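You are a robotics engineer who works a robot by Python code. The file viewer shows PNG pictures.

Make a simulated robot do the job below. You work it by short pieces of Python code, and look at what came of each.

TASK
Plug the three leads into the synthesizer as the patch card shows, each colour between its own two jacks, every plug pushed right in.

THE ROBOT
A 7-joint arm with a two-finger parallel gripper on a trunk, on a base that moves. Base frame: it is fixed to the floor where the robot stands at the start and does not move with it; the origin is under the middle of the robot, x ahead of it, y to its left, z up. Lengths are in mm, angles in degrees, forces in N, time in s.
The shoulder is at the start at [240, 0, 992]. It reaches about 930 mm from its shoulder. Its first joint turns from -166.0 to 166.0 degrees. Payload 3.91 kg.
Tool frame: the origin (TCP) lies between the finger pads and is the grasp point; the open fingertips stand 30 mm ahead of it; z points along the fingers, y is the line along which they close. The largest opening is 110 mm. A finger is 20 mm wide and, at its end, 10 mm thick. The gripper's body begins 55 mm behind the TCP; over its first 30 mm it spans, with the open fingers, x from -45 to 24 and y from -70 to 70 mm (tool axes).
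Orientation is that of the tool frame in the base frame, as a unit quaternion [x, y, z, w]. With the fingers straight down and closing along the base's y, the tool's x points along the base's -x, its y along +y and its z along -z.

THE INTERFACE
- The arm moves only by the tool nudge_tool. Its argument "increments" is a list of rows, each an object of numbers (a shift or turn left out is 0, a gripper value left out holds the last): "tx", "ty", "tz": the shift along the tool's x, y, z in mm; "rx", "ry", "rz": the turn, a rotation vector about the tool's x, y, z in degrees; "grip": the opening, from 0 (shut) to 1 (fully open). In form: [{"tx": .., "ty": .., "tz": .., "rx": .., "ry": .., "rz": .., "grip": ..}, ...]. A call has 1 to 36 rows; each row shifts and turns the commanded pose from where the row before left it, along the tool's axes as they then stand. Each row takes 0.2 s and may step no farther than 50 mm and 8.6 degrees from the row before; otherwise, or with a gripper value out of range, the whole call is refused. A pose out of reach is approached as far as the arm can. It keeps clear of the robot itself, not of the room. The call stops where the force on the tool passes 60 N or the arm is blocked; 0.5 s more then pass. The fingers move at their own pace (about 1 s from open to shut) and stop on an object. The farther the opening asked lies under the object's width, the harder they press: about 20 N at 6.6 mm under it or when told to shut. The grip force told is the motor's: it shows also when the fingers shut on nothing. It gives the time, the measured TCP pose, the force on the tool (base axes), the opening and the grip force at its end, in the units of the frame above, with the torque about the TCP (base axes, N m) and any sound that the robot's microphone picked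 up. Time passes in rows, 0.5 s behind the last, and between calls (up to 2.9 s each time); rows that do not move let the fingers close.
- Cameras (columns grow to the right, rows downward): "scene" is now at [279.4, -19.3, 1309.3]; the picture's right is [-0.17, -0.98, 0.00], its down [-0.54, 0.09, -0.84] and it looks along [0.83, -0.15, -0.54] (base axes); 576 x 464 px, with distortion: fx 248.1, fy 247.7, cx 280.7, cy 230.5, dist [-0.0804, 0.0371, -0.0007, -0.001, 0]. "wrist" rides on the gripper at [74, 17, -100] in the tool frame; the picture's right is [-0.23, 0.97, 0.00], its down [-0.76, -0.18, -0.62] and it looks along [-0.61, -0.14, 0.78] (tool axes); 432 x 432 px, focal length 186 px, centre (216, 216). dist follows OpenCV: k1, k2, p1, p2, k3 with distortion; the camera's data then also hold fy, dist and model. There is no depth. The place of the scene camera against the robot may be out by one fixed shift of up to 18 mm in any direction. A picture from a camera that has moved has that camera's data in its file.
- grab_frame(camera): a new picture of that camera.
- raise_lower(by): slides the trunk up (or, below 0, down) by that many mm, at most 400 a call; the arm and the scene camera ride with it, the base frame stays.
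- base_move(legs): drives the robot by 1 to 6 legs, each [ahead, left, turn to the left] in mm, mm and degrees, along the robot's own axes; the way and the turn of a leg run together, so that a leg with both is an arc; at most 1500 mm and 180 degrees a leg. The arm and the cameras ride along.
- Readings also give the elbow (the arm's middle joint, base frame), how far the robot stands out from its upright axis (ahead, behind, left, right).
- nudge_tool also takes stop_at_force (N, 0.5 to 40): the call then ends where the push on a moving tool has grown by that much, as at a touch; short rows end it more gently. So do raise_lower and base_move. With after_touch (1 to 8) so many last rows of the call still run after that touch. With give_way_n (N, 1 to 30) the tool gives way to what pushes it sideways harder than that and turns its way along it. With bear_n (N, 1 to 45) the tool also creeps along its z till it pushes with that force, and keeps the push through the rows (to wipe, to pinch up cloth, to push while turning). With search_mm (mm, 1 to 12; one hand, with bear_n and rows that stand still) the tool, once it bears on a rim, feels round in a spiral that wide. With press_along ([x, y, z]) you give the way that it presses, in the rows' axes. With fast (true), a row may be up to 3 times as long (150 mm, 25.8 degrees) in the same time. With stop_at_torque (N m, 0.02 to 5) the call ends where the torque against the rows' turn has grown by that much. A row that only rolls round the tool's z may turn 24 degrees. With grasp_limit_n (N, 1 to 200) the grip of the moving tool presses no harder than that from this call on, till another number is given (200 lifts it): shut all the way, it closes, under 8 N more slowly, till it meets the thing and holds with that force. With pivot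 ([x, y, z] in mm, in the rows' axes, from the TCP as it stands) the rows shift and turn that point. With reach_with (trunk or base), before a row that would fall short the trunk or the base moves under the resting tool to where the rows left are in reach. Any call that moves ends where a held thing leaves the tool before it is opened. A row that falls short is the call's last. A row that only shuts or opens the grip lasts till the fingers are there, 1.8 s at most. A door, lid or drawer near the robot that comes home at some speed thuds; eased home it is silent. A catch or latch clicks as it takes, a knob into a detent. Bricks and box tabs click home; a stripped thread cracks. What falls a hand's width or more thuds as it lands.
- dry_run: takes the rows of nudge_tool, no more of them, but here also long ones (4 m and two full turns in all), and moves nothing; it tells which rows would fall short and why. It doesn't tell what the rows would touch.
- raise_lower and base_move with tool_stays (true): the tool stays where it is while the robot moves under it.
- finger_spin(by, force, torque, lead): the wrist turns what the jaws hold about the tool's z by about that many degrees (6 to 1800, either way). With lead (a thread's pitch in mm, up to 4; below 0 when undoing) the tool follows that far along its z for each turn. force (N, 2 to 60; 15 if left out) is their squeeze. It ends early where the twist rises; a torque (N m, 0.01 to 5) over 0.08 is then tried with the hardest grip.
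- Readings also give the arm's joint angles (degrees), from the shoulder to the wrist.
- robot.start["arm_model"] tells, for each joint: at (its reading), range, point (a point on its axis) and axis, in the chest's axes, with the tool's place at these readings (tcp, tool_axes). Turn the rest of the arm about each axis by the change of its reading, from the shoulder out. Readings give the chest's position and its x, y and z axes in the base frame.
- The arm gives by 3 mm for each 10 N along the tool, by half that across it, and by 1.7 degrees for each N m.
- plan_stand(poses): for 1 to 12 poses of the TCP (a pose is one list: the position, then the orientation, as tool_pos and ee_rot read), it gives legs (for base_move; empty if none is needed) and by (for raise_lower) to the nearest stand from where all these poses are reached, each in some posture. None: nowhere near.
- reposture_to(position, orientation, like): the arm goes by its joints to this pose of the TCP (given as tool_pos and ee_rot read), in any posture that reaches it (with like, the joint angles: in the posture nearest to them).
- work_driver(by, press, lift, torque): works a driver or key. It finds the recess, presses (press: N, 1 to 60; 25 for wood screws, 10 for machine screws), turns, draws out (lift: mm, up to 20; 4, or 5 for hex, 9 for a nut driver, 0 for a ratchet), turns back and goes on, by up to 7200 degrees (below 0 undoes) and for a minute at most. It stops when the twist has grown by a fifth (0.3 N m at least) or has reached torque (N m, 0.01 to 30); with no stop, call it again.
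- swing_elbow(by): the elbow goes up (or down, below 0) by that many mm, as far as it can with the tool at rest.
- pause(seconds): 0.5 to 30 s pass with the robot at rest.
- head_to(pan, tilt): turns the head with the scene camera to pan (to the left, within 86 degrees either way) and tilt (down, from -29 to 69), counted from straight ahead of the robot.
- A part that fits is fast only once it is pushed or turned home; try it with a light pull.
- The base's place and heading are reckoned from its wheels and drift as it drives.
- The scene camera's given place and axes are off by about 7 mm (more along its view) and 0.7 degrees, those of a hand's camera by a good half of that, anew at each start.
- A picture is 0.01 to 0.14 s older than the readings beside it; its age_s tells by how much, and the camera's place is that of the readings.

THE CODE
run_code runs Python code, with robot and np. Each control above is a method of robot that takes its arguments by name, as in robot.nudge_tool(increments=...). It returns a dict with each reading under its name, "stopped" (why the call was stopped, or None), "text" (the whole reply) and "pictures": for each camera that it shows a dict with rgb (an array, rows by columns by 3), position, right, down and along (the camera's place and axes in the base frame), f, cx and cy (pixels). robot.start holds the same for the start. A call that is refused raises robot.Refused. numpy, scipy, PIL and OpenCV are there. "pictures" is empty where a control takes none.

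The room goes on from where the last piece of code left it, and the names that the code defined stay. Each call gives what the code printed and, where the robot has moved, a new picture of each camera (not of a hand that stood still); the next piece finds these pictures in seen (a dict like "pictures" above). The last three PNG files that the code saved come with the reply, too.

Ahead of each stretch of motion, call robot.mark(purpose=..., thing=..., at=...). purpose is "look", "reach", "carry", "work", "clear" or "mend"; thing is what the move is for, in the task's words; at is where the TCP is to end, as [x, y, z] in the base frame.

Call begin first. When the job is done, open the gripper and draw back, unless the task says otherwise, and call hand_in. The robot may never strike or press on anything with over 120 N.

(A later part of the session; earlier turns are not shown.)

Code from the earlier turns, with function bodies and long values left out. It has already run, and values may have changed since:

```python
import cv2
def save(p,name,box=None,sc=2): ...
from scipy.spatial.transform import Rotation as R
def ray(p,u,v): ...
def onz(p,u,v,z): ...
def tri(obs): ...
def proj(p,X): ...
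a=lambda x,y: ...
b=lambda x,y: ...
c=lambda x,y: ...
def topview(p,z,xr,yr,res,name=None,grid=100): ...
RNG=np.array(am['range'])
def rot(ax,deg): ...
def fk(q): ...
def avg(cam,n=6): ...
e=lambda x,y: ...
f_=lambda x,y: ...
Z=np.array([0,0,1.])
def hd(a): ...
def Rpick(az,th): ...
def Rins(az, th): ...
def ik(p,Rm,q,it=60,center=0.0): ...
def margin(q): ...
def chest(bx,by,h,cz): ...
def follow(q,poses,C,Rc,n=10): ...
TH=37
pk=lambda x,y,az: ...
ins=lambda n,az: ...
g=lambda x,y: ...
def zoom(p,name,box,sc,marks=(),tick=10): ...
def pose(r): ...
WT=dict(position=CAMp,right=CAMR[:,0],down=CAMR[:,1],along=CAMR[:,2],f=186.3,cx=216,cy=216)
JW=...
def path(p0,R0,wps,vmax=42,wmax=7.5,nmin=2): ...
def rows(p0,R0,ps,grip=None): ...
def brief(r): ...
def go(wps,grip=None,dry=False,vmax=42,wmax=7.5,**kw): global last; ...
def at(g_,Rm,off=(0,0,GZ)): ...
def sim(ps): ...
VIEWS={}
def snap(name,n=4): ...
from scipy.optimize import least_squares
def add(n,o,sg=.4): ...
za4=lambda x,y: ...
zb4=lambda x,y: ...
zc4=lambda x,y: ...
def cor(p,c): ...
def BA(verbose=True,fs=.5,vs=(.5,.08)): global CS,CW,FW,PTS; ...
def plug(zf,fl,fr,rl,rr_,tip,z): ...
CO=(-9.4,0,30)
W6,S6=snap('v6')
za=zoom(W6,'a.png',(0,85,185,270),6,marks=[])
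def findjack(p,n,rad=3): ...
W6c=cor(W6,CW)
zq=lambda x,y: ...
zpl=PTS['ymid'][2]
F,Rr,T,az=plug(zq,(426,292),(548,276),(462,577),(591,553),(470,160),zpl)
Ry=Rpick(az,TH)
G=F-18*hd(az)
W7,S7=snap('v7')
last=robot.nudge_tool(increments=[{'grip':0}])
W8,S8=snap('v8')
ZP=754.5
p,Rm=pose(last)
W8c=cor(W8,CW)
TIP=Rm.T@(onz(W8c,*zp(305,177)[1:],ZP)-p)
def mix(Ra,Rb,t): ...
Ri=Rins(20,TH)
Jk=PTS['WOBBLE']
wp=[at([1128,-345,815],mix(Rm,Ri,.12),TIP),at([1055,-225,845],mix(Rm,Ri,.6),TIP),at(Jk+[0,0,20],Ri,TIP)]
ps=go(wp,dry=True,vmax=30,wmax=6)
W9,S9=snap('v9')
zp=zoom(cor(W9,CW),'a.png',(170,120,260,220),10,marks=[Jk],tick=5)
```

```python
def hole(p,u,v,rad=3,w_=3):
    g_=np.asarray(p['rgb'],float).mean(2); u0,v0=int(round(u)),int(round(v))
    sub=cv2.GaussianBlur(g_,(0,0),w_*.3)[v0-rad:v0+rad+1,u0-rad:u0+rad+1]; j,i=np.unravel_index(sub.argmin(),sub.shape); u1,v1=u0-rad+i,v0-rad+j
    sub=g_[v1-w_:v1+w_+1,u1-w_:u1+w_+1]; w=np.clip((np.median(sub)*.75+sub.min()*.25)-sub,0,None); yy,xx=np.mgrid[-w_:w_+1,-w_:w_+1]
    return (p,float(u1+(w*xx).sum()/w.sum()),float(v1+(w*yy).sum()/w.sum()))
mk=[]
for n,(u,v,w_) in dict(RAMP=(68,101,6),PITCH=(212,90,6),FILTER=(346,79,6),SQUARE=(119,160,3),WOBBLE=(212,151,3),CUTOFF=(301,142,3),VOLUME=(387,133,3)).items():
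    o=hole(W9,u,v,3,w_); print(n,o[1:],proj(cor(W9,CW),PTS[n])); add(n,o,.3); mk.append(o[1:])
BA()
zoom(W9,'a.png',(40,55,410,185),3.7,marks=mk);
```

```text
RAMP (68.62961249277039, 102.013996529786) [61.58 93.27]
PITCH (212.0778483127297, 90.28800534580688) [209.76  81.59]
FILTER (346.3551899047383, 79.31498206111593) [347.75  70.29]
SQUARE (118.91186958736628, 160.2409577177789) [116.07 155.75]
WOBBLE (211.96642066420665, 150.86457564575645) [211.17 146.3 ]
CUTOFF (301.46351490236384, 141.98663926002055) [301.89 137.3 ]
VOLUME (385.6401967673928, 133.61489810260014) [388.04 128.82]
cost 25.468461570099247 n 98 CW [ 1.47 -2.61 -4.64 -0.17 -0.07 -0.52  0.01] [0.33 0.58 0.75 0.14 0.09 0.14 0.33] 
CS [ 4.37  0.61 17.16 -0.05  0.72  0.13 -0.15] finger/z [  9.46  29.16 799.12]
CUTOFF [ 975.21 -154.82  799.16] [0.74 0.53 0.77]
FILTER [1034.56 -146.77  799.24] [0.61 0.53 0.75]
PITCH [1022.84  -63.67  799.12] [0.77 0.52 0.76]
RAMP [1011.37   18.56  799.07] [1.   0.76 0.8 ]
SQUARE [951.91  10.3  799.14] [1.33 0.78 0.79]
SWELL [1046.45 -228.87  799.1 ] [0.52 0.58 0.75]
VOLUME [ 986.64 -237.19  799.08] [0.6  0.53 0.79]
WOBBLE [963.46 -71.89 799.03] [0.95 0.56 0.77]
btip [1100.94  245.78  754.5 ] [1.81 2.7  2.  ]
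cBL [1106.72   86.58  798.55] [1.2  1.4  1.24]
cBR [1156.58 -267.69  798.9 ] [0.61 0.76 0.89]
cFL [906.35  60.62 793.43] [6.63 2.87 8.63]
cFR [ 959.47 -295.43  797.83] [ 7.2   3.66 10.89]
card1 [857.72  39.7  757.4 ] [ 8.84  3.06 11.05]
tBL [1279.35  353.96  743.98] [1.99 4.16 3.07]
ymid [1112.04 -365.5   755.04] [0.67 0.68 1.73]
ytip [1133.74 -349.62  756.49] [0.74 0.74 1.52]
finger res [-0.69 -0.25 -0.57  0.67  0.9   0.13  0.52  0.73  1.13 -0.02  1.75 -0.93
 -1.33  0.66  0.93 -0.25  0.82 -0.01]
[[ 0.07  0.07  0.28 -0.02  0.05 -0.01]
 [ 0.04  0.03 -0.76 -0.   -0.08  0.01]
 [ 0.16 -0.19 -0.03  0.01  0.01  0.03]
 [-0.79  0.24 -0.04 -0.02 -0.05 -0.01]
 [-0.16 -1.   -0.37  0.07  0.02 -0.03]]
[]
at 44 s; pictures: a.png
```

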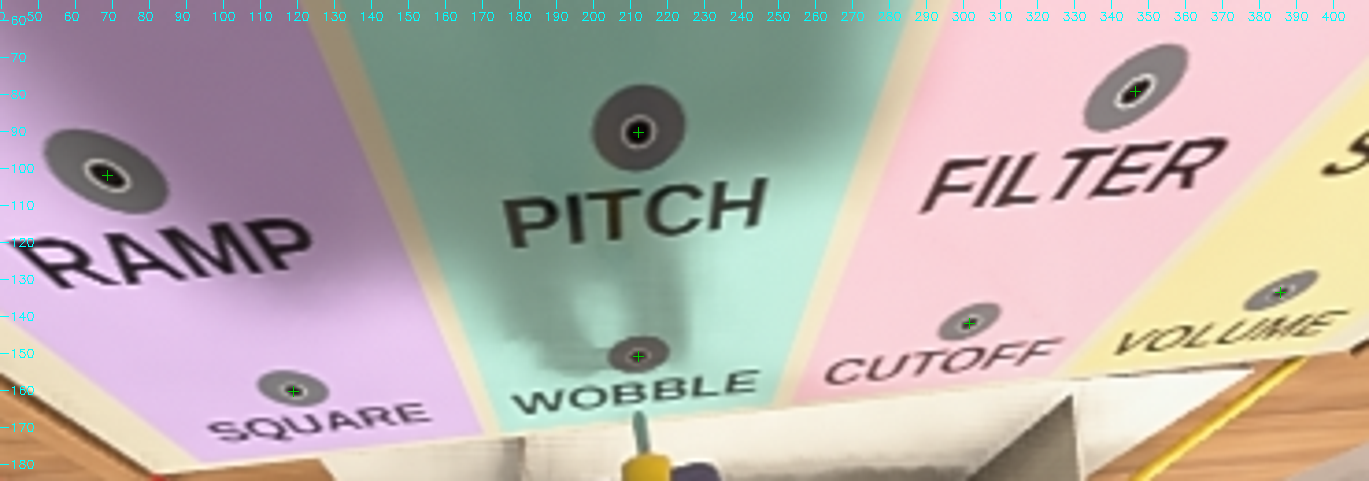

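```python
ZP=756.
def tooltip(uv,r_grasp,z=None):
    p,Rm=pose(r_grasp); o,d=ray(cor(WT,CW),*uv); t=((ZP if z is None else z)-(p+Rm@o)[2])/(Rm@d)[2]; return o+t*d
def locate(W,names,target,show=True):
    """place of the target jack in the tool frame, from the jacks seen in this picture"""
    Wc=cor(W,CW); ob={}
    for n in names:
        u,v=proj(Wc,PTS[n]); dep=(PTS[n]-Wc['position'])@Wc['along']
        if 8<u<423 and 8<v<423: ob[n]=hole(W,u,v,3 if dep>120 else 5,3 if dep>120 else 6)[1:]
    def res(c):
        q=cor(W,CW+np.r_[c,0]); return np.r_[np.concatenate([(proj(q,PTS[n])-ob[n])/.3 for n in ob]),c/[1,1,1,.12,.12,.12]]
    so=least_squares(res,np.zeros(6),loss='soft_l1',f_scale=2); q=cor(W,CW+np.r_[so.x,0]); wt=cor(WT,CW)
    X=wt['position']+np.c_[wt['right'],wt['down'],wt['along']]@(np.c_[q['right'],q['down'],q['along']].T@(PTS[target]-q['position']))
    if show: print('view corr',so.x,{n:(np.round(ob[n],1),(proj(q,PTS[n])-ob[n]).round(1)) for n in ob})
    return X,ob
TIP=tooltip((212.1,165.6),VIEWS['v8']['r']); print('TIP',TIP)
X,ob=locate(W9,list(JW),'WOBBLE'); p,Rm=pose(last); Jk=p+Rm@X; print('jack',Jk,'tip',p+Rm@TIP)
go([at(Jk+[0,0,3],Ri,TIP)],vmax=6)
W10,S10=snap('v10')
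X,ob=locate(W10,list(JW),'WOBBLE'); p,Rm=pose(last); Jk=p+Rm@X; print('jack',Jk,'tip',p+Rm@TIP)
zp=zoom(cor(W10,CW),'a.png',(190,145,240,195),18,marks=[Jk],tick=5)
```

```text
TIP [14.5  -0.09 51.46]
view corr [-0.2  -1.04 -0.38  0.06  0.03 -0.03] {'SQUARE': (array([118.9, 160.2]), array([ 0., -0.])), 'RAMP': (array([ 68.6, 102. ]), array([-0.,  0.])), 'WOBBLE': (array([212. , 150.9]), array([ 0.1, -0. ])), 'PITCH': (array([212.1,  90.3]), array([-0.,  0.])), 'CUTOFF': (array([301.5, 142. ]), array([-0., -0.])), 'FILTER': (array([346.4,  79.3]), array([-0., -0.])), 'VOLUME': (array([385.6, 133.6]), array([ 0.1, -0. ]))}
jack [962.86 -71.35 799.54] tip [965.89 -68.89 816.41]
{'stopped': None, 'time': 44.9, 'tool_pos': [980.6, -66.2, 853.8], 'wrist_force': [1.2, 0.5, -0.2], 'wrist_torque': [0.0, 0.0, -0.02], 'grip_width': 10.8, 'gripper_force': 19.9, 'joint angles': [-37.0, 99.0, 119.4, 119.1, 135.9, 69.9, 66.4], 'elbow': [1200.9, -316.1, 1198.8], 'chest position': [1589.7, -92.6, 1162.4]}
rows 3 err [-0.52 -1.39  1.44] [ 0.11 -0.29 -0.22]
view corr [-1.68 -1.14  0.05  0.03 -0.01  0.02] {'SQUARE': (array([114.7, 171.5]), array([0.1, 0. ])), 'RAMP': (array([ 58.6, 115.9]), array([-0. , -0.1])), 'WOBBLE': (array([211.8, 161.6]), array([ 0.1, -0.1])), 'PITCH': (array([212. , 102.9]), array([-0.1,  0. ])), 'CUTOFF': (array([305. , 152.1]), array([0., 0.])), 'FILTER': (array([354.7,  90.8]), array([-0.1,  0.1])), 'VOLUME': (array([392.5, 143.2]), array([ 0.1, -0. ]))}
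jack [962.81 -72.86 800.01] tip [962.58 -72.58 803.88]
at 45 s; pictures: scene, wrist, a.png
```

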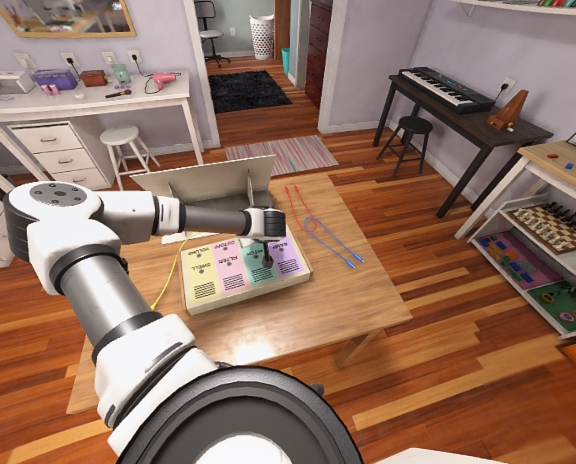

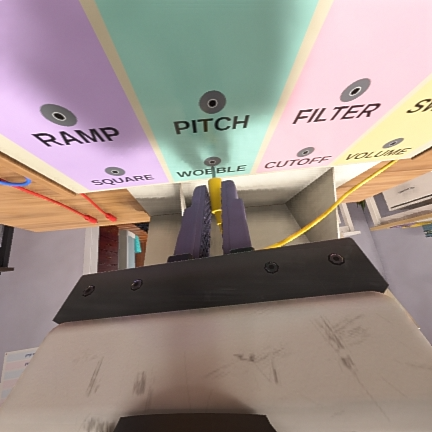

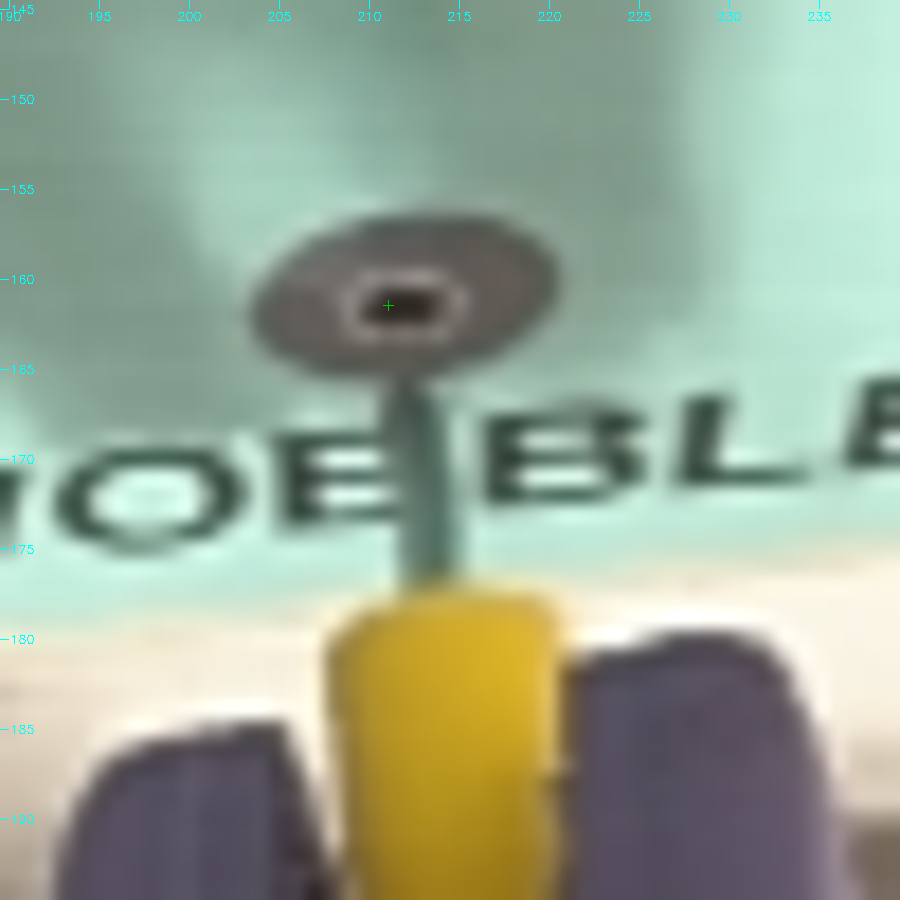

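```python
def rel(ds,still=0,**kw):
    """rows of shifts given in the base frame"""
    global last
    p,Rm=pose(last); rw=[dict(zip(['tx','ty','tz'],map(float,Rm.T@np.array(d,float)))) for d in ds]+[{'tx':0.}]*still
    last=robot.nudge_tool(increments=rw,**kw); brief(last); p,Rm=pose(last); print('tip',p+Rm@TIP); return last
robot.mark(purpose="work",thing="push the yellow plug into WOBBLE",at=[float(x) for x in at(Jk-[0,0,14],Ri,TIP)[0]])
rel([[.2,-.3,-1.5]]+[[0,0,-1.5]]*5,stop_at_force=4)
W11,S11=snap('v11')
X,ob=locate(W11,[n for n in JW if n!='WOBBLE'],'WOBBLE'); p,Rm=pose(last); Jk=p+Rm@X; print('jack',Jk,'tip',p+Rm@TIP)
zp=zoom(cor(W11,CW),'a.png',(185,155,245,225),14,marks=[Jk],tick=5)
```

```text
{'stopped': "stopped in row 5: the force on the tool changed by as much as was asked; the commanded pose now lies on the row's line, as far along as the tool got", 'time': 46.4, 'tool_pos': [982.1, -65.4, 849.2], 'wrist_force': [1.2, -0.8, -0.5], 'wrist_torque': [0.01, -0.09, -0.02], 'grip_width': 10.8, 'gripper_force': 20.1, 'joint angles': [-36.9, 98.6, 119.8, 118.9, 136.4, 69.9, 66.0], 'elbow': [1201.4, -318.9, 1199.0], 'chest position': [1589.9, -92.5, 1162.4]}
  > stopped in row 5: the force on the tool changed by as much as was asked; the commanded pose now lies on the row's line, as far along as the tool got
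tip [963.97 -71.69 799.31]
view corr [-1.68 -1.45 -1.07  0.04  0.05  0.01] {'SQUARE': (array([114.5, 175.6]), array([0.2, 0.1])), 'RAMP': (array([ 58.2, 122.3]), array([-0.1, -0.1])), 'PITCH': (array([212.6, 109. ]), array([-0.1,  0. ])), 'CUTOFF': (array([305.8, 155.9]), array([-0.2,  0.1])), 'FILTER': (array([356. ,  96.7]), array([-0.1,  0. ])), 'VOLUME': (array([393.1, 147. ]), array([ 0.2, -0.1]))}
jack [963.8  -71.85 799.13] tip [963.97 -71.69 799.31]
at 46 s; pictures: scene, wrist, a.png
```

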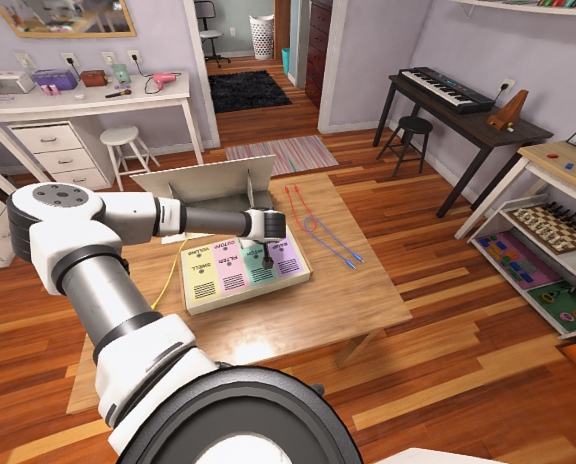

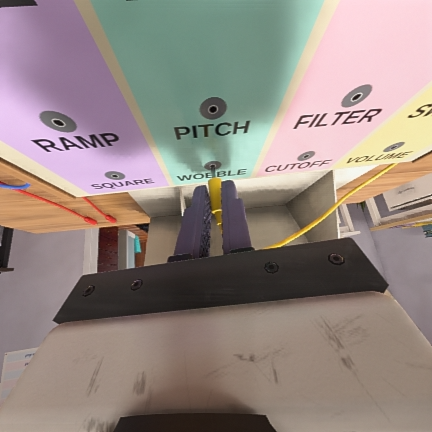

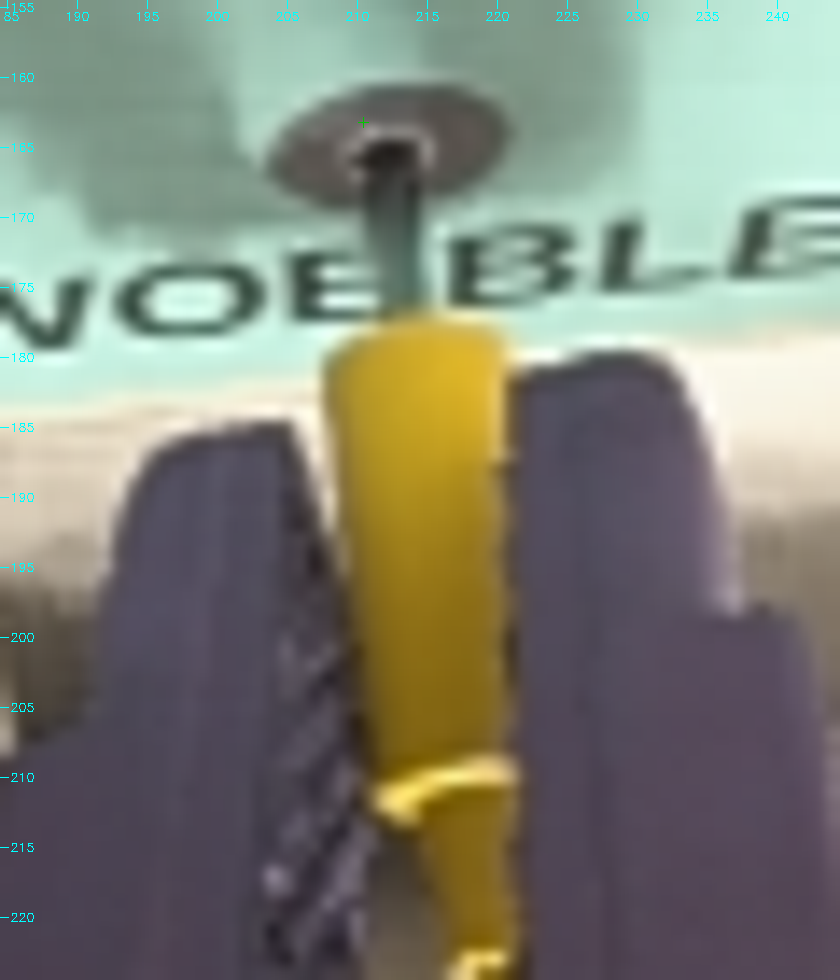

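```python
def press(n=16,search=2.5,nrows=5):
    global last
    p,Rm=pose(last); kw=dict(bear_n=n,press_along=[float(x) for x in Rm.T@(-Z)])
    if search: kw['search_mm']=search
    last=robot.nudge_tool(increments=[{'tx':0.}]*nrows,**kw); brief(last); p,Rm=pose(last); print('tip',p+Rm@TIP)
def check(name,jack,skip=()):
    global Jk,zp
    W,S=snap(name)
    X,ob=locate(W,[n for n in JW if n!=jack and n not in skip],jack); p,Rm=pose(last); Jk=p+Rm@X; print('jack',Jk,'tip',p+Rm@TIP,'d',Jk-p-Rm@TIP)
    zp=zoom(cor(W,CW),'a.png',(180,145,250,230),12,marks=[Jk],tick=5); return W,S
press(16,2.5)
check('v12','WOBBLE');
```

```text
{'stopped': 'stopped in row 5: it sank and bears again, or is held from two sides; the commanded pose is now the measured one', 'time': 50.2, 'tool_pos': [984.9, -63.8, 835.2], 'wrist_force': [1.9, -0.6, 1.9], 'wrist_torque': [-0.06, 0.0, 0.03], 'grip_width': 10.8, 'gripper_force': 19.8, 'joint angles': [-35.7, 96.7, 122.2, 119.0, 141.7, 71.8, 62.6], 'elbow': [1197.0, -312.6, 1185.9], 'chest position': [1590.1, -92.6, 1162.2]}
  > mean force: [2.07, 0.18, 6.92]
  > the tool went since the first touch: [2.1, 0.7, -13.7]
  > heard: snap
  > stopped in row 5: it sank and bears again, or is held from two sides; the commanded pose is now the measured one
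tip [964.51 -71.12 786.33]
view corr [-2.08 -1.2  -0.96  0.05  0.05  0.05] {'SQUARE': (array([114.9, 192. ]), array([0., 0.])), 'RAMP': (array([ 56.9, 151.8]), array([-0.1, -0.2])), 'PITCH': (array([216.6, 135.4]), array([-0.,  0.])), 'CUTOFF': (array([308.3, 169.4]), array([-0., -0.])), 'FILTER': (array([363.2, 120.4]), array([-0.2,  0.2])), 'VOLUME': (array([395.8, 159.3]), array([ 0.3, -0.2]))}
jack [963.81 -71.17 799.78] tip [964.51 -71.12 786.33] d [-0.7  -0.04 13.45]
at 50 s; pictures: scene, wrist, a.png
```

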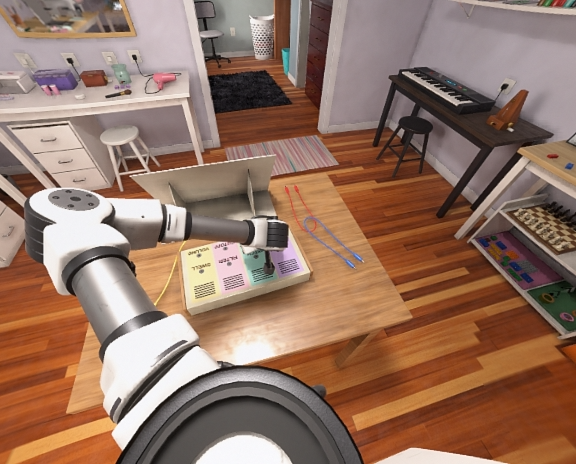

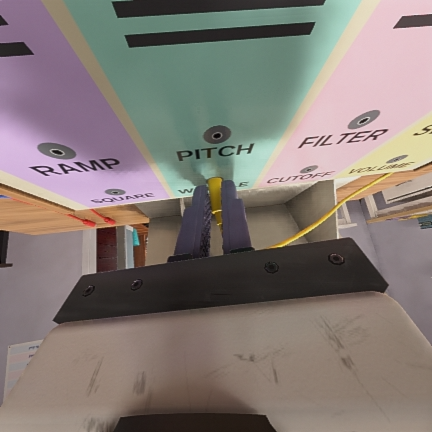

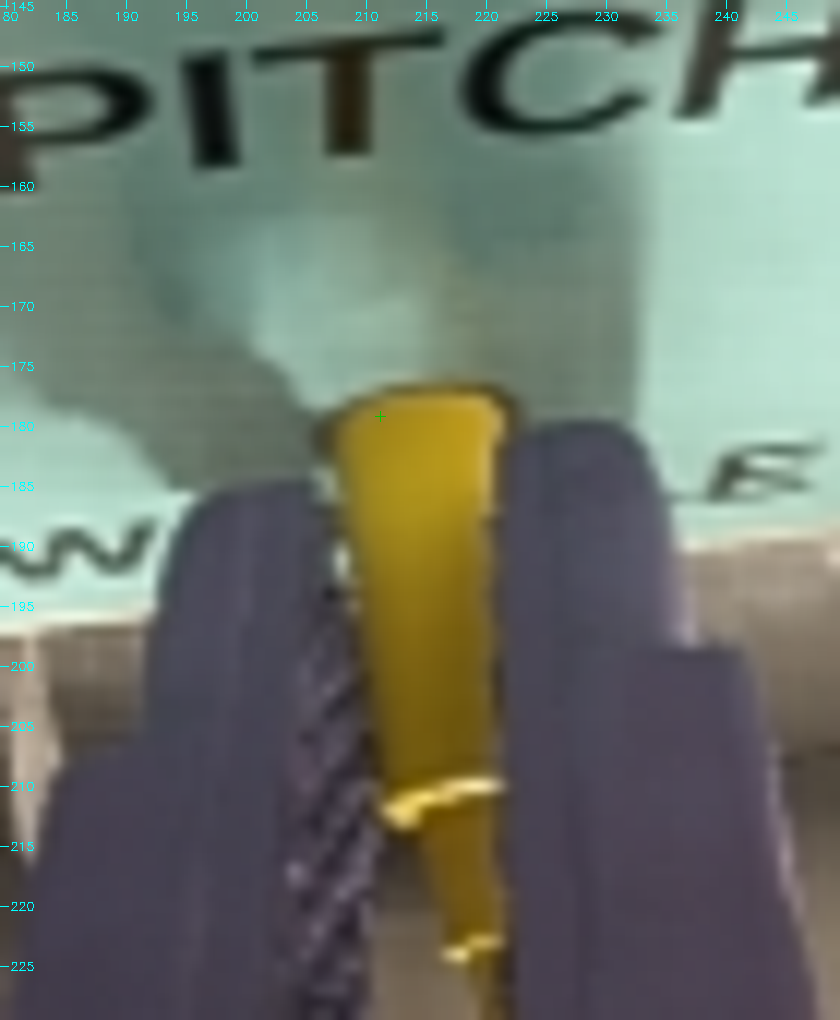

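```python
Sc=cor(VIEWS['v12']['S'],CS)
topview(Sc,756,(850,1300),(-550,-100),.5,'a.png',50);
```

```text
at 50 s; pictures: a.png
```

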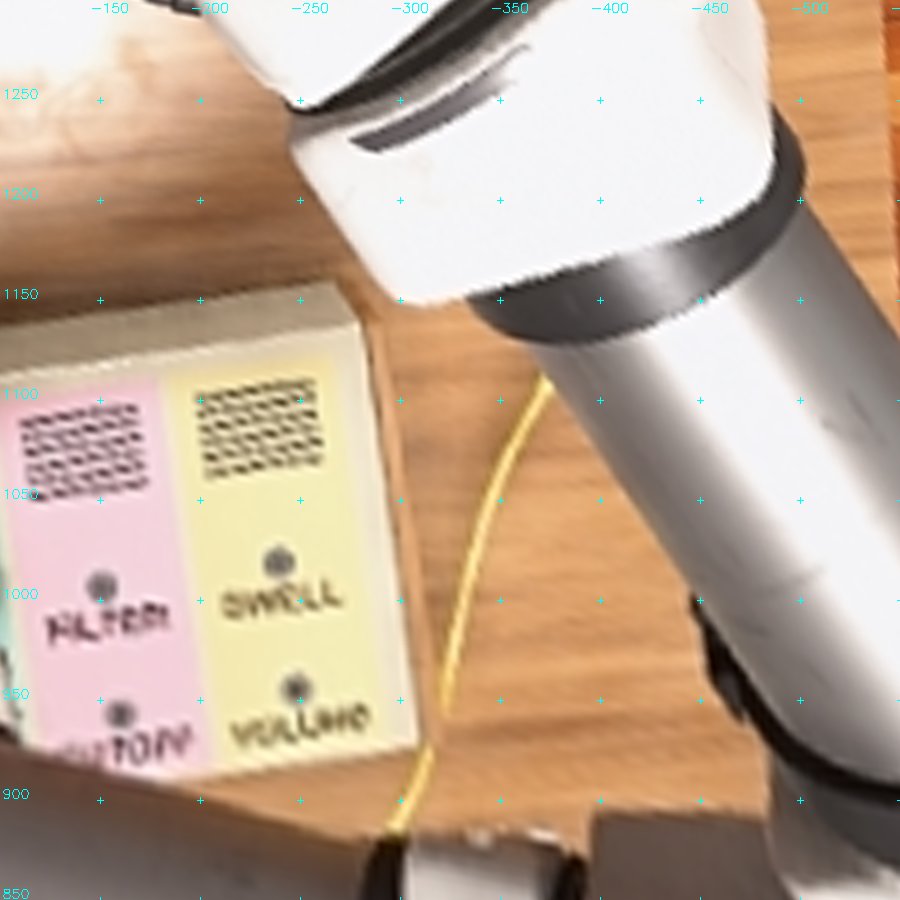

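```python
def release(thing,back=45,op=30):
    global last
    p,Rm=pose(last); robot.mark(purpose="clear",thing=thing,at=[float(x) for x in p-back*Rm[:,2]])
    last=robot.nudge_tool(increments=[{'grip':op/110},{'tz':-back*.2},{'tz':-back*.4},{'tz':-back*.4}]); brief(last)
release("yellow plug in WOBBLE")
W13,S13=snap('v13'); zoom(W13,'b.png',(130,100,330,260),5)
p,Rm=pose(last); Ry=Rpick(-30,47)
robot.mark(purpose="reach",thing="second plug of the yellow lead",at=[1122,-385,779])
go([at([1075,-210,915],mix(Rm,Ry,.45),CO),at([1135,-388,850],Ry,CO)])
W14,S14=snap('v14')
topview(cor(W14,CW),756,(1000,1250),(-500,-250),.25,'a.png',25);
zoom(S14,'c.png',(80,180,320,350),5);
```

```text
{'stopped': None, 'time': 51.9, 'tool_pos': [1010.3, -54.5, 868.6], 'wrist_force': [0.6, -0.6, -0.1], 'wrist_torque': [0.02, 0.01, -0.05], 'grip_width': 29.9, 'gripper_force': 0.1, 'joint angles': [-36.9, 100.2, 119.0, 125.6, 138.6, 75.6, 61.0], 'elbow': [1201.7, -312.5, 1208.5], 'chest position': [1589.7, -92.5, 1162.4]}
{'stopped': None, 'time': 54.9, 'tool_pos': [1120.4, -343.1, 908.6], 'wrist_force': [-0.6, -0.1, -0.3], 'wrist_torque': [0.03, 0.03, 0.02], 'grip_width': 29.9, 'gripper_force': 0.2, 'joint angles': [-67.1, 91.3, 103.0, 102.1, 91.5, 110.2, 172.4], 'elbow': [1342.4, -432.6, 1165.3], 'chest position': [1590.0, -92.3, 1162.8]}
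  > out of reach, approached as far as the arm can: row 11 (row 11: joint 7 at its end (1 is at the shoulder); short by 7.0 mm and 2.0 degrees)
rows 13 err [-2.83 38.11 30.25] [ 0.78 10.84  5.48]
at 55 s; pictures: scene, wrist, b.png, a.png, c.png
```

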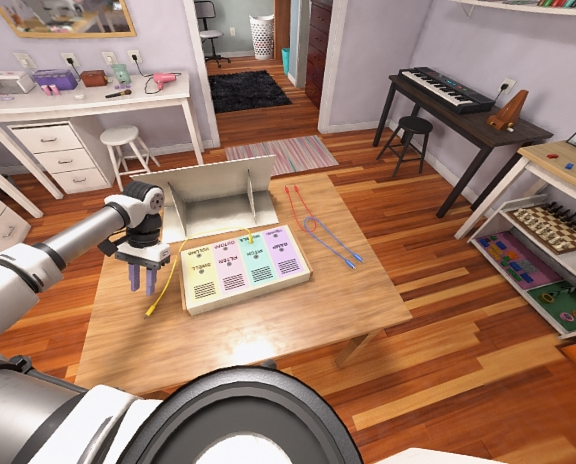

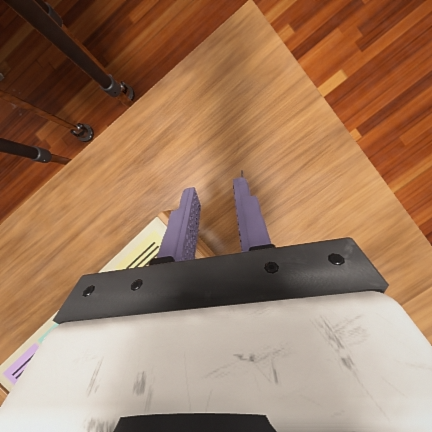

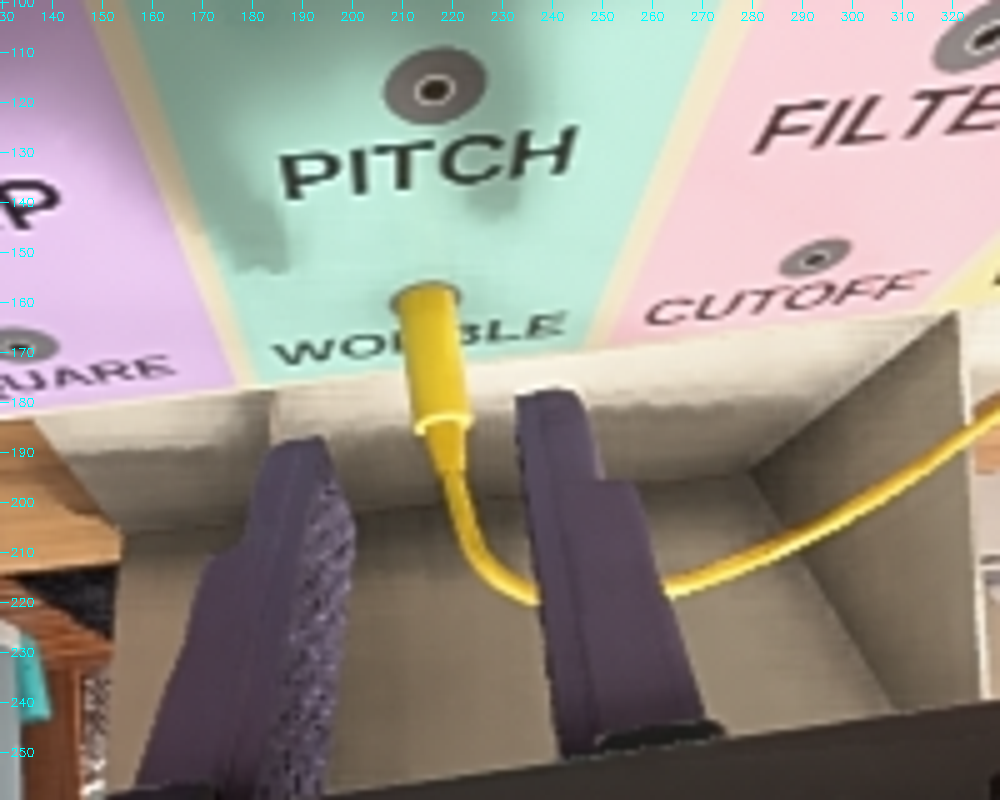

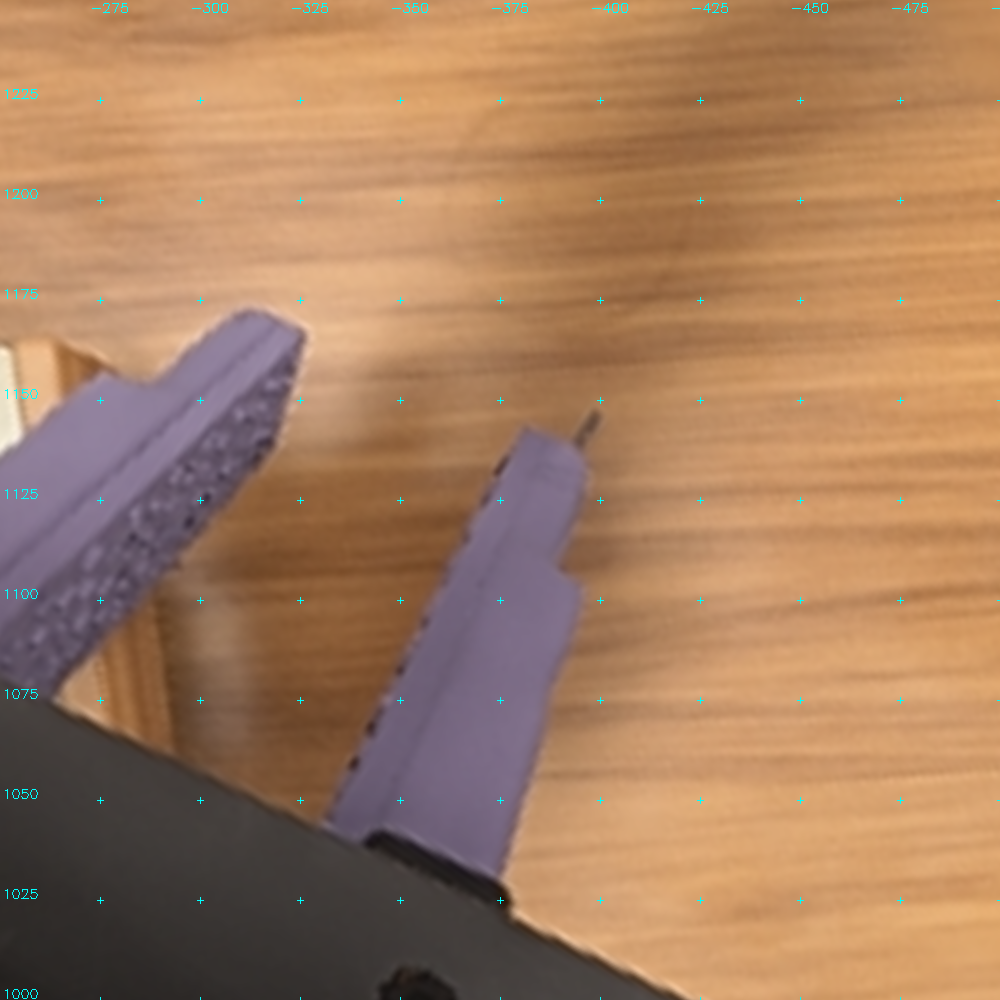

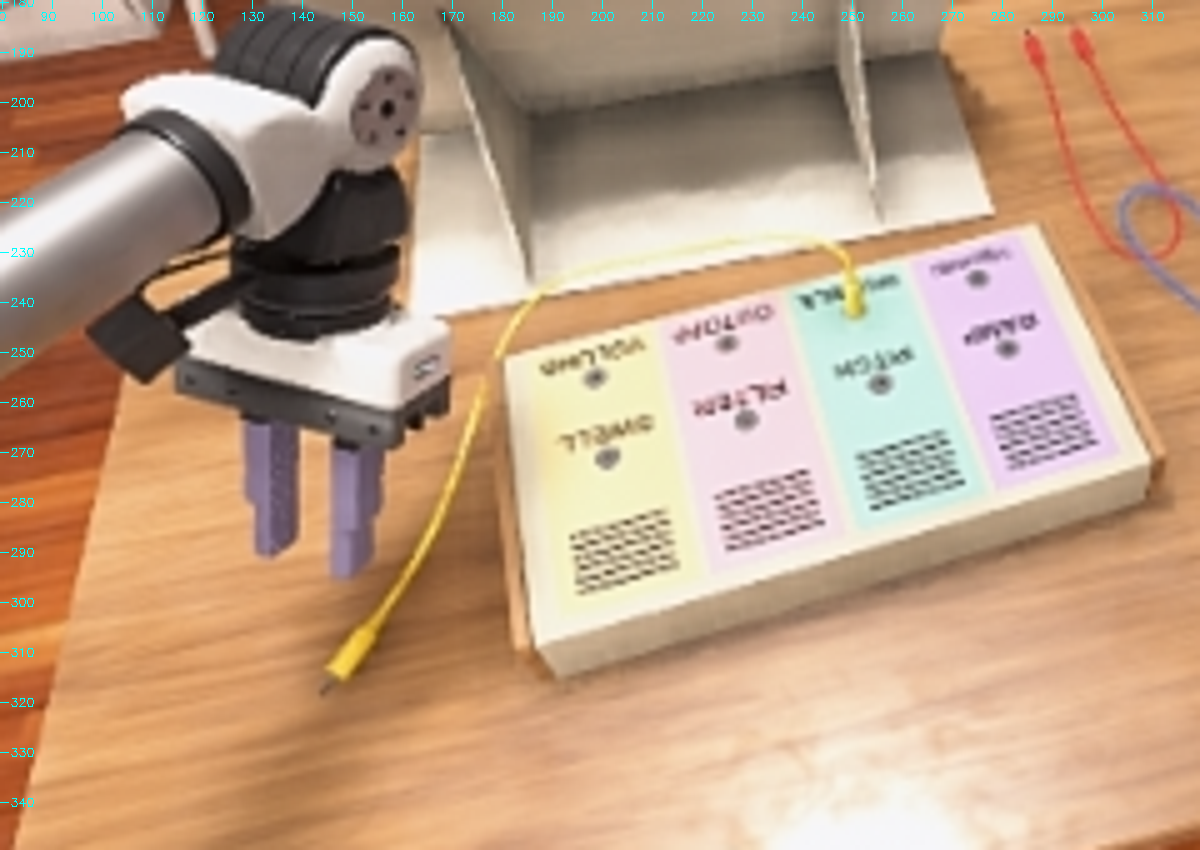

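```python
Sc=cor(S14,CS); zc=lambda x,y:(Sc,80+x/5-.5,180+y/5-.5)
T=onz(*zc(321,694),756);F=onz(*zc(334,675),756);Rr=onz(*zc(364,634),756);print(T,F,Rr,np.degrees(np.arctan2(*(T-Rr)[1::-1])))
def scan(p,Rm,C,Rc,q0,n=14):
    q,ok=ik(Rc.T@(p-C),Rc.T@Rm,q0,80); res=[]
    for sgn in (-1,1):
        qq=q.copy();nprev=None
        for k in range(n):
            pp,RR,ps,axs=fk(qq);Jm=np.r_[np.cross(axs,pp-ps).T/300,axs.T];nn=np.linalg.svd(Jm)[2][-1]
            if nprev is None: nn=nn*sgn*np.sign(nn[1])
            elif nn@nprev<0: nn=-nn
            nprev=nn; qq,ok=ik(Rc.T@(p-C),Rc.T@Rm,qq+12*nn,30)
            if ok: res.append((sgn*(k+1),qq.round(),(C+Rc@fk(qq)[2][3]).round()))
    return sorted(res,key=lambda x:x[0])
C=np.array(last['chest position']);Rc=np.array(last['chest axes']).T
RN=RNG.copy(); RNG[6]=[-250,250];RNG[5]=[-150,150]
pp_,Rm_=at([1120,-383,750],Rpick(-31,53),CO)
for o in scan(pp_,Rm_,C,Rc,last['joint angles'],6): print(o)
for dy in (-80,-160):
  print(dy)
  for o in scan(pp_,Rm_,C+[0,dy,0],Rc,last['joint angles'],3): print(o)
print('lower')
for o in scan(pp_,Rm_,C+[0,0,-120],Rc,last['joint angles'],3): print(o)
RNG=RN
```

```text
[1146.32 -398.66  756.  ] [1136.14 -392.88  756.  ] [1113.71 -378.88  756.  ] -31.236069721760437
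(-6, array([-66.,  50.,  81.,  86., 146., 129., 206.]), array([1365., -354.,  938.]))
(-5, array([-67.,  55.,  87.,  86., 138., 126., 202.]), array([1362., -370.,  959.]))
(-4, array([-67.,  60.,  92.,  86., 130., 122., 197.]), array([1358., -385.,  983.]))
(-3, array([-66.,  65.,  97.,  86., 123., 118., 194.]), array([1351., -397., 1009.]))
(-2, array([-65.,  71., 103.,  86., 116., 113., 191.]), array([1342., -406., 1037.]))
(-1, array([-64.,  76., 108.,  86., 109., 108., 189.]), array([1331., -411., 1067.]))
(1, array([-59.,  87., 120.,  86.,  96.,  97., 186.]), array([1303., -408., 1125.]))
(2, array([-56.,  92., 126.,  86.,  90.,  91., 186.]), array([1288., -400., 1152.]))
(3, array([-52.,  96., 133.,  86.,  83.,  85., 186.]), array([1271., -388., 1177.]))
(4, array([-48., 100., 139.,  86.,  77.,  80., 187.]), array([1254., -372., 1199.]))
(5, array([-44., 103., 146.,  86.,  71.,  74., 189.]), array([1238., -354., 1217.]))
(6, array([-43., 104., 147.,  86.,  70.,  73., 189.]), array([1235., -351., 1220.]))
-80
(-3, array([-62.,  63.,  98.,  92., 119., 121., 182.]), array([1332., -460.,  996.]))
(-2, array([-61.,  69., 103.,  92., 112., 116., 179.]), array([1321., -469., 1026.]))
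(-1, array([-59.,  75., 108.,  92., 105., 110., 177.]), array([1309., -475., 1057.]))
(1, array([-54.,  86., 119.,  92.,  93.,  98., 175.]), array([1279., -471., 1120.]))
(2, array([-51.,  91., 125.,  92.,  87.,  92., 175.]), array([1263., -462., 1149.]))
(3, array([-47.,  96., 131.,  92.,  81.,  86., 176.]), array([1247., -448., 1177.]))
-160
(-3, array([-55.,  60.,  97.,  96., 115., 123., 171.]), array([1305., -513.,  981.]))
(-2, array([-54.,  66., 102.,  96., 108., 118., 169.]), array([1293., -523., 1011.]))
(-1, array([-53.,  72., 107.,  96., 102., 112., 167.]), array([1279., -528., 1044.]))
(1, array([-48.,  84., 117.,  96.,  90.,  99., 166.]), array([1249., -524., 1109.]))
(2, array([-45.,  89., 123.,  96.,  84.,  93., 166.]), array([1233., -514., 1140.]))
(3, array([-41.,  95., 129.,  96.,  79.,  87., 167.]), array([1219., -499., 1169.]))
lower
(-3, array([-67.,  74.,  90.,  95., 113., 128., 191.]), array([1351., -419.,  942.]))
(-2, array([-67.,  79.,  95.,  95., 106., 123., 189.]), array([1348., -426.,  974.]))
(-1, array([-66.,  85., 100.,  95., 100., 117., 187.]), array([1342., -429., 1008.]))
(1, array([-63.,  97., 112.,  95.,  88., 105., 186.]), array([1325., -420., 1076.]))
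(2, array([-60., 103., 118.,  95.,  83.,  99., 187.]), array([1313., -409., 1107.]))
(3, array([-57., 108., 124.,  95.,  77.,  93., 188.]), array([1301., -395., 1135.]))
at 55 s; pictures: none, as the robot has not moved
```

```python
su=hd(8.0);sv=hd(98.0);SO=PTS['cBR'].copy()  # synth frame: origin at the panel's back right corner
def synth_clear(p,Rm):
    pts=np.array([[x,y,z] for x in np.linspace(-45,24,5) for y in np.linspace(-72,72,25) for z in np.linspace(-100,-55,6)])@Rm.T+p
    u=(pts-SO)@su;v=(pts-SO)@sv
    d=np.c_[np.maximum(np.maximum(u-3,-203-u),0),np.maximum(np.maximum(-11-v,v-369),0),np.maximum(pts[:,2]-801,0)]
    return np.linalg.norm(d,axis=1).min().round(1),pts[:,2].min().round(1)
for th in (50,53,55,57,60): print(th,synth_clear(*at([1121,-383.5,750],Rpick(-31,th),CO)))
RN=RNG.copy(); RNG[6]=[-250,250];RNG[5]=[-150,150]
pp_,Rm_=at([1120,-383,750],Rpick(-31,58),CO)
for sh in ([15,-170,0],[-25,-170,0],[60,-170,0],[17,-200,0]):
  print(sh)
  for o in scan(pp_,Rm_,C+sh,Rc,last['joint angles'],2): print(o)
RNG=RN
zoom(cor(W14,CW),'a.png',(120,160,280,280),7,marks=[SO-11*sv+3*su+[0,0,2],SO-11*sv-60*su+[0,0,2],SO]);
```

```text
50 (np.float64(0.0), np.float64(792.2))
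53 (np.float64(0.0), np.float64(796.5))
55 (np.float64(0.0), np.float64(799.2))
57 (np.float64(0.9), np.float64(801.9))
60 (np.float64(4.8), np.float64(805.8))
[15, -170, 0]
(-2, array([-55.,  66., 100.,  97., 109., 115., 169.]), array([1309., -533., 1010.]))
(-1, array([-53.,  72., 105.,  97., 103., 109., 167.]), array([1296., -540., 1043.]))
(1, array([-49.,  84., 116.,  97.,  91.,  96., 165.]), array([1267., -537., 1110.]))
(2, array([-45.,  90., 121.,  97.,  86.,  90., 165.]), array([1252., -528., 1142.]))
[-25, -170, 0]
(-2, array([-60.,  65., 103., 105., 110., 116., 165.]), array([1298., -549., 1005.]))
(-1, array([-58.,  72., 108., 105., 104., 109., 163.]), array([1282., -557., 1040.]))
(1, array([-53.,  84., 117., 105.,  93.,  96., 161.]), array([1249., -556., 1110.]))
(2, array([-50.,  90., 122., 105.,  88.,  89., 161.]), array([1232., -546., 1144.]))
[60, -170, 0]
(-2, array([-48.,  67.,  97.,  87., 109., 114., 173.]), array([1323., -511., 1017.]))
(-1, array([-47.,  72., 103.,  87., 103., 108., 172.]), array([1311., -516., 1047.]))
(1, array([-43.,  84., 115.,  87.,  90.,  97., 170.]), array([1287., -512., 1108.]))
(2, array([-40.,  89., 121.,  87.,  84.,  91., 171.]), array([1275., -503., 1137.]))
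[17, -200, 0]
(-2, array([-51.,  65., 100.,  97., 108., 115., 165.]), array([1297., -549., 1005.]))
(-1, array([-50.,  71., 105.,  97., 102., 109., 164.]), array([1284., -556., 1038.]))
(1, array([-45.,  83., 115.,  97.,  90.,  97., 162.]), array([1255., -553., 1105.]))
(2, array([-42.,  89., 120.,  97.,  85.,  90., 162.]), array([1241., -544., 1137.]))
at 55 s; pictures: a.png
```

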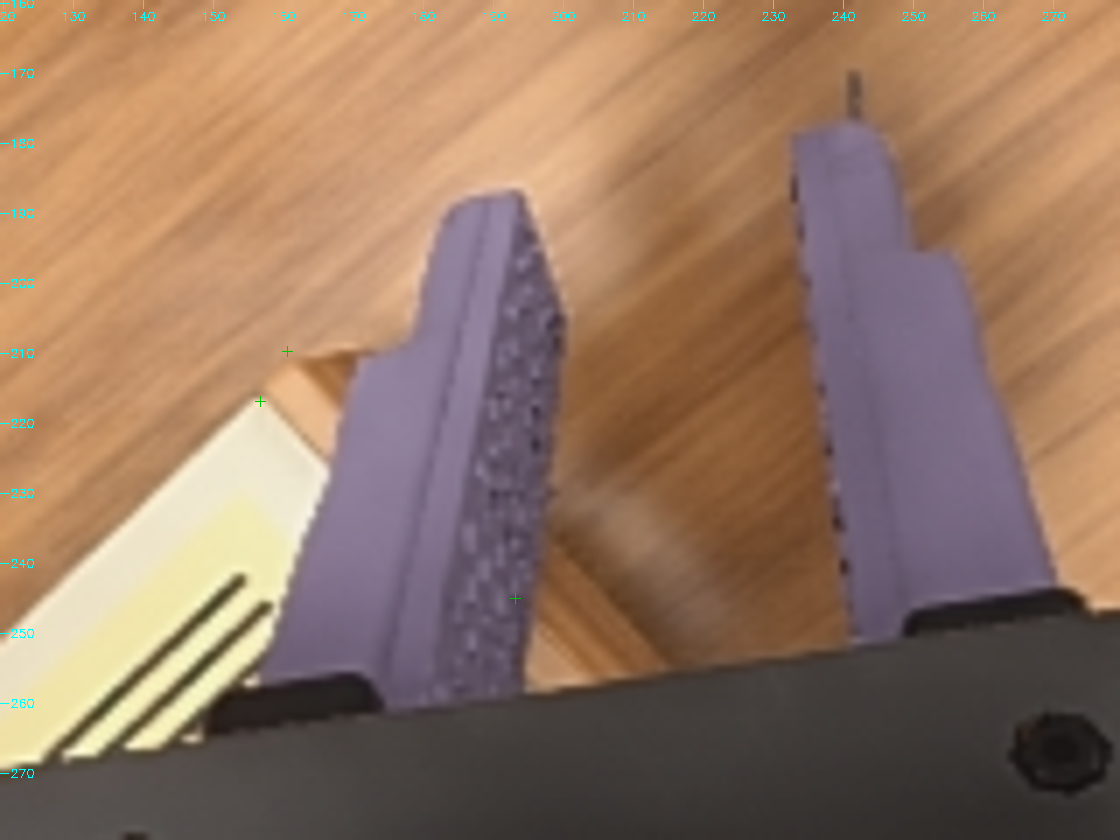

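```python
robot.mark(purpose="reach",thing="second plug of the yellow lead",at=[1110,-378,780])
last=robot.base_move(legs=[[30,170,0]],tool_stays=True); brief(last); print(last['robot x, y, heading'])
W15,S15=snap('v15')
Sc=cor(S15,CS)
topview(Sc,756,(900,1250),(-450,0),.4,'a.png',50);
zoom(cor(W15,CW),'b.png',(120,160,280,280),7,marks=[SO,T]);
Ry=Rpick(-31,56)
ps=go([at([1119,-382,790],Ry,CO)],dry=True); sim(ps)
```

```text
{'stopped': None, 'time': 58.9, 'tool_pos': [1120.6, -338.9, 908.8], 'wrist_force': [0.8, -0.3, 0.5], 'wrist_torque': [0.02, 0.0, -0.01], 'grip_width': 29.9, 'gripper_force': 0.0, 'joint angles': [-53.5, 85.1, 99.1, 112.8, 83.6, 113.6, 145.0], 'elbow': [1255.3, -558.0, 1127.3], 'chest position': [1573.3, -262.5, 1162.4]}
[1709.5, -245.7, -175.1]
3 every row is in reach
2 True [-53.  85. 112. 105.  90. 102. 161.] tcp [1111. -377.  820.] wrist [1013. -318.  990.] elb [1254. -555. 1120.]
at 59 s; pictures: scene, wrist, a.png, b.png
```

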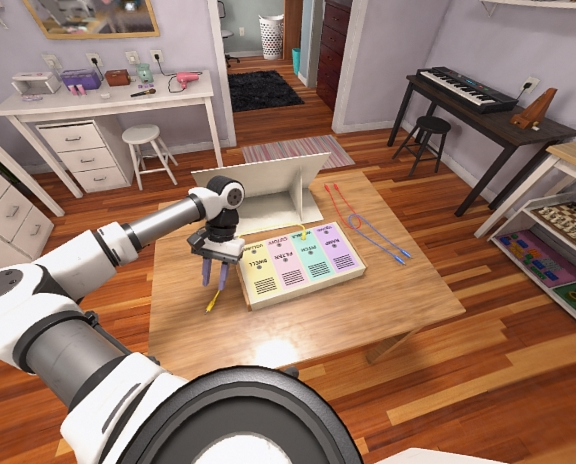

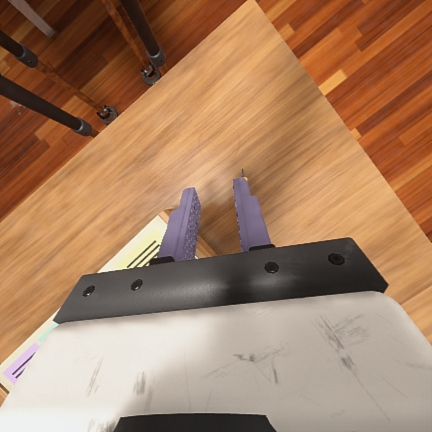

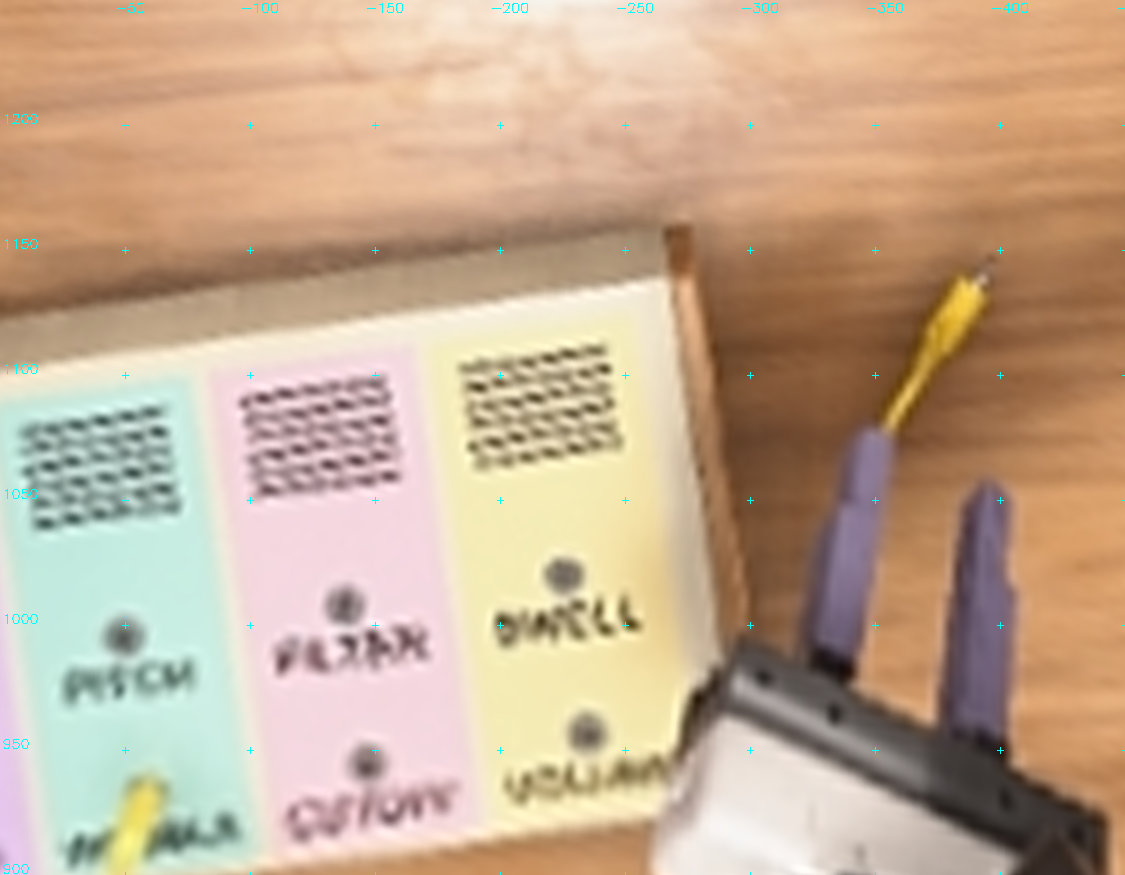

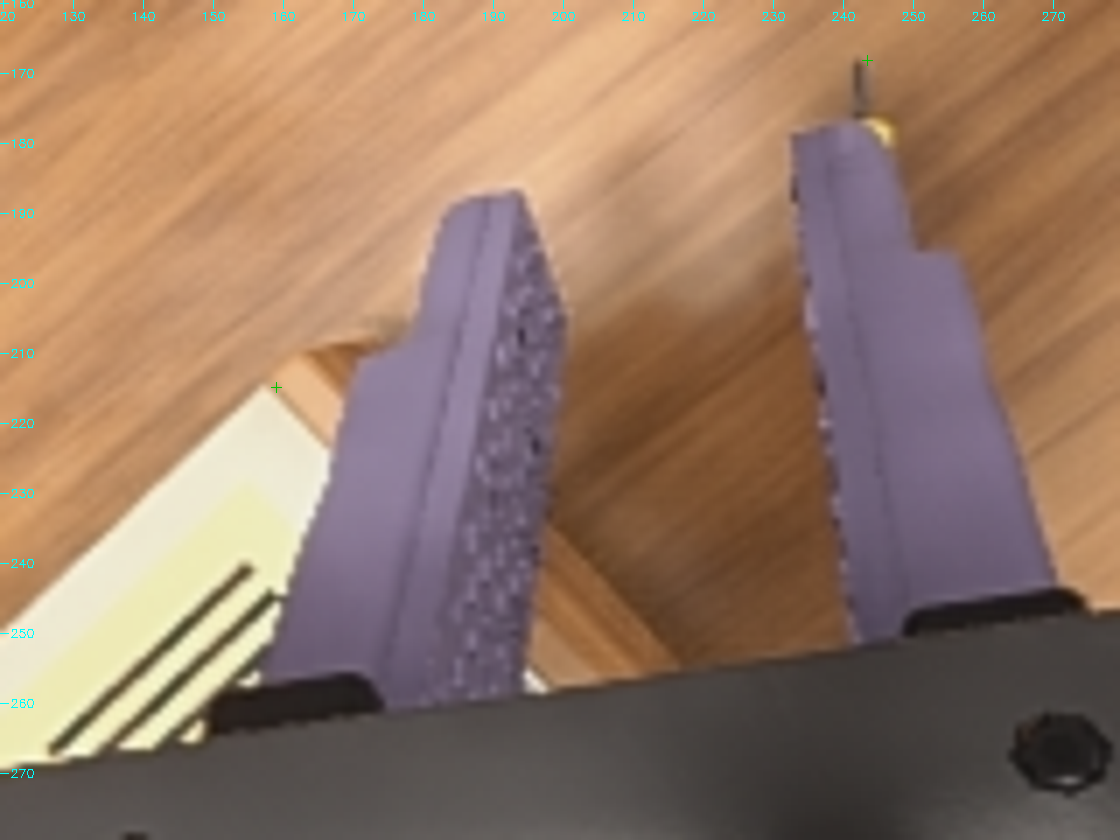

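```python
go([at([1118,-378,782],Ry,CO)],vmax=25)
W16,S16=snap('v16')
zp=zoom(cor(W16,CW),'a.png',(170,145,270,245),10,tick=5)
zoom(S16,'c.png',(150,210,310,340),7);
```

```text
{'stopped': None, 'time': 60.3, 'tool_pos': [1110.3, -373.8, 813.3], 'wrist_force': [-0.3, 0.0, 0.2], 'wrist_torque': [0.02, 0.04, -0.02], 'grip_width': 29.9, 'gripper_force': 0.0, 'joint angles': [-50.9, 87.7, 115.3, 104.3, 87.5, 98.3, 161.2], 'elbow': [1244.0, -546.5, 1132.0], 'chest position': [1573.2, -262.8, 1162.4]}
rows 5 err [-0.   -0.43  1.17] [ 0.2  -0.07  0.14]
at 60 s; pictures: scene, wrist, a.png, c.png
```

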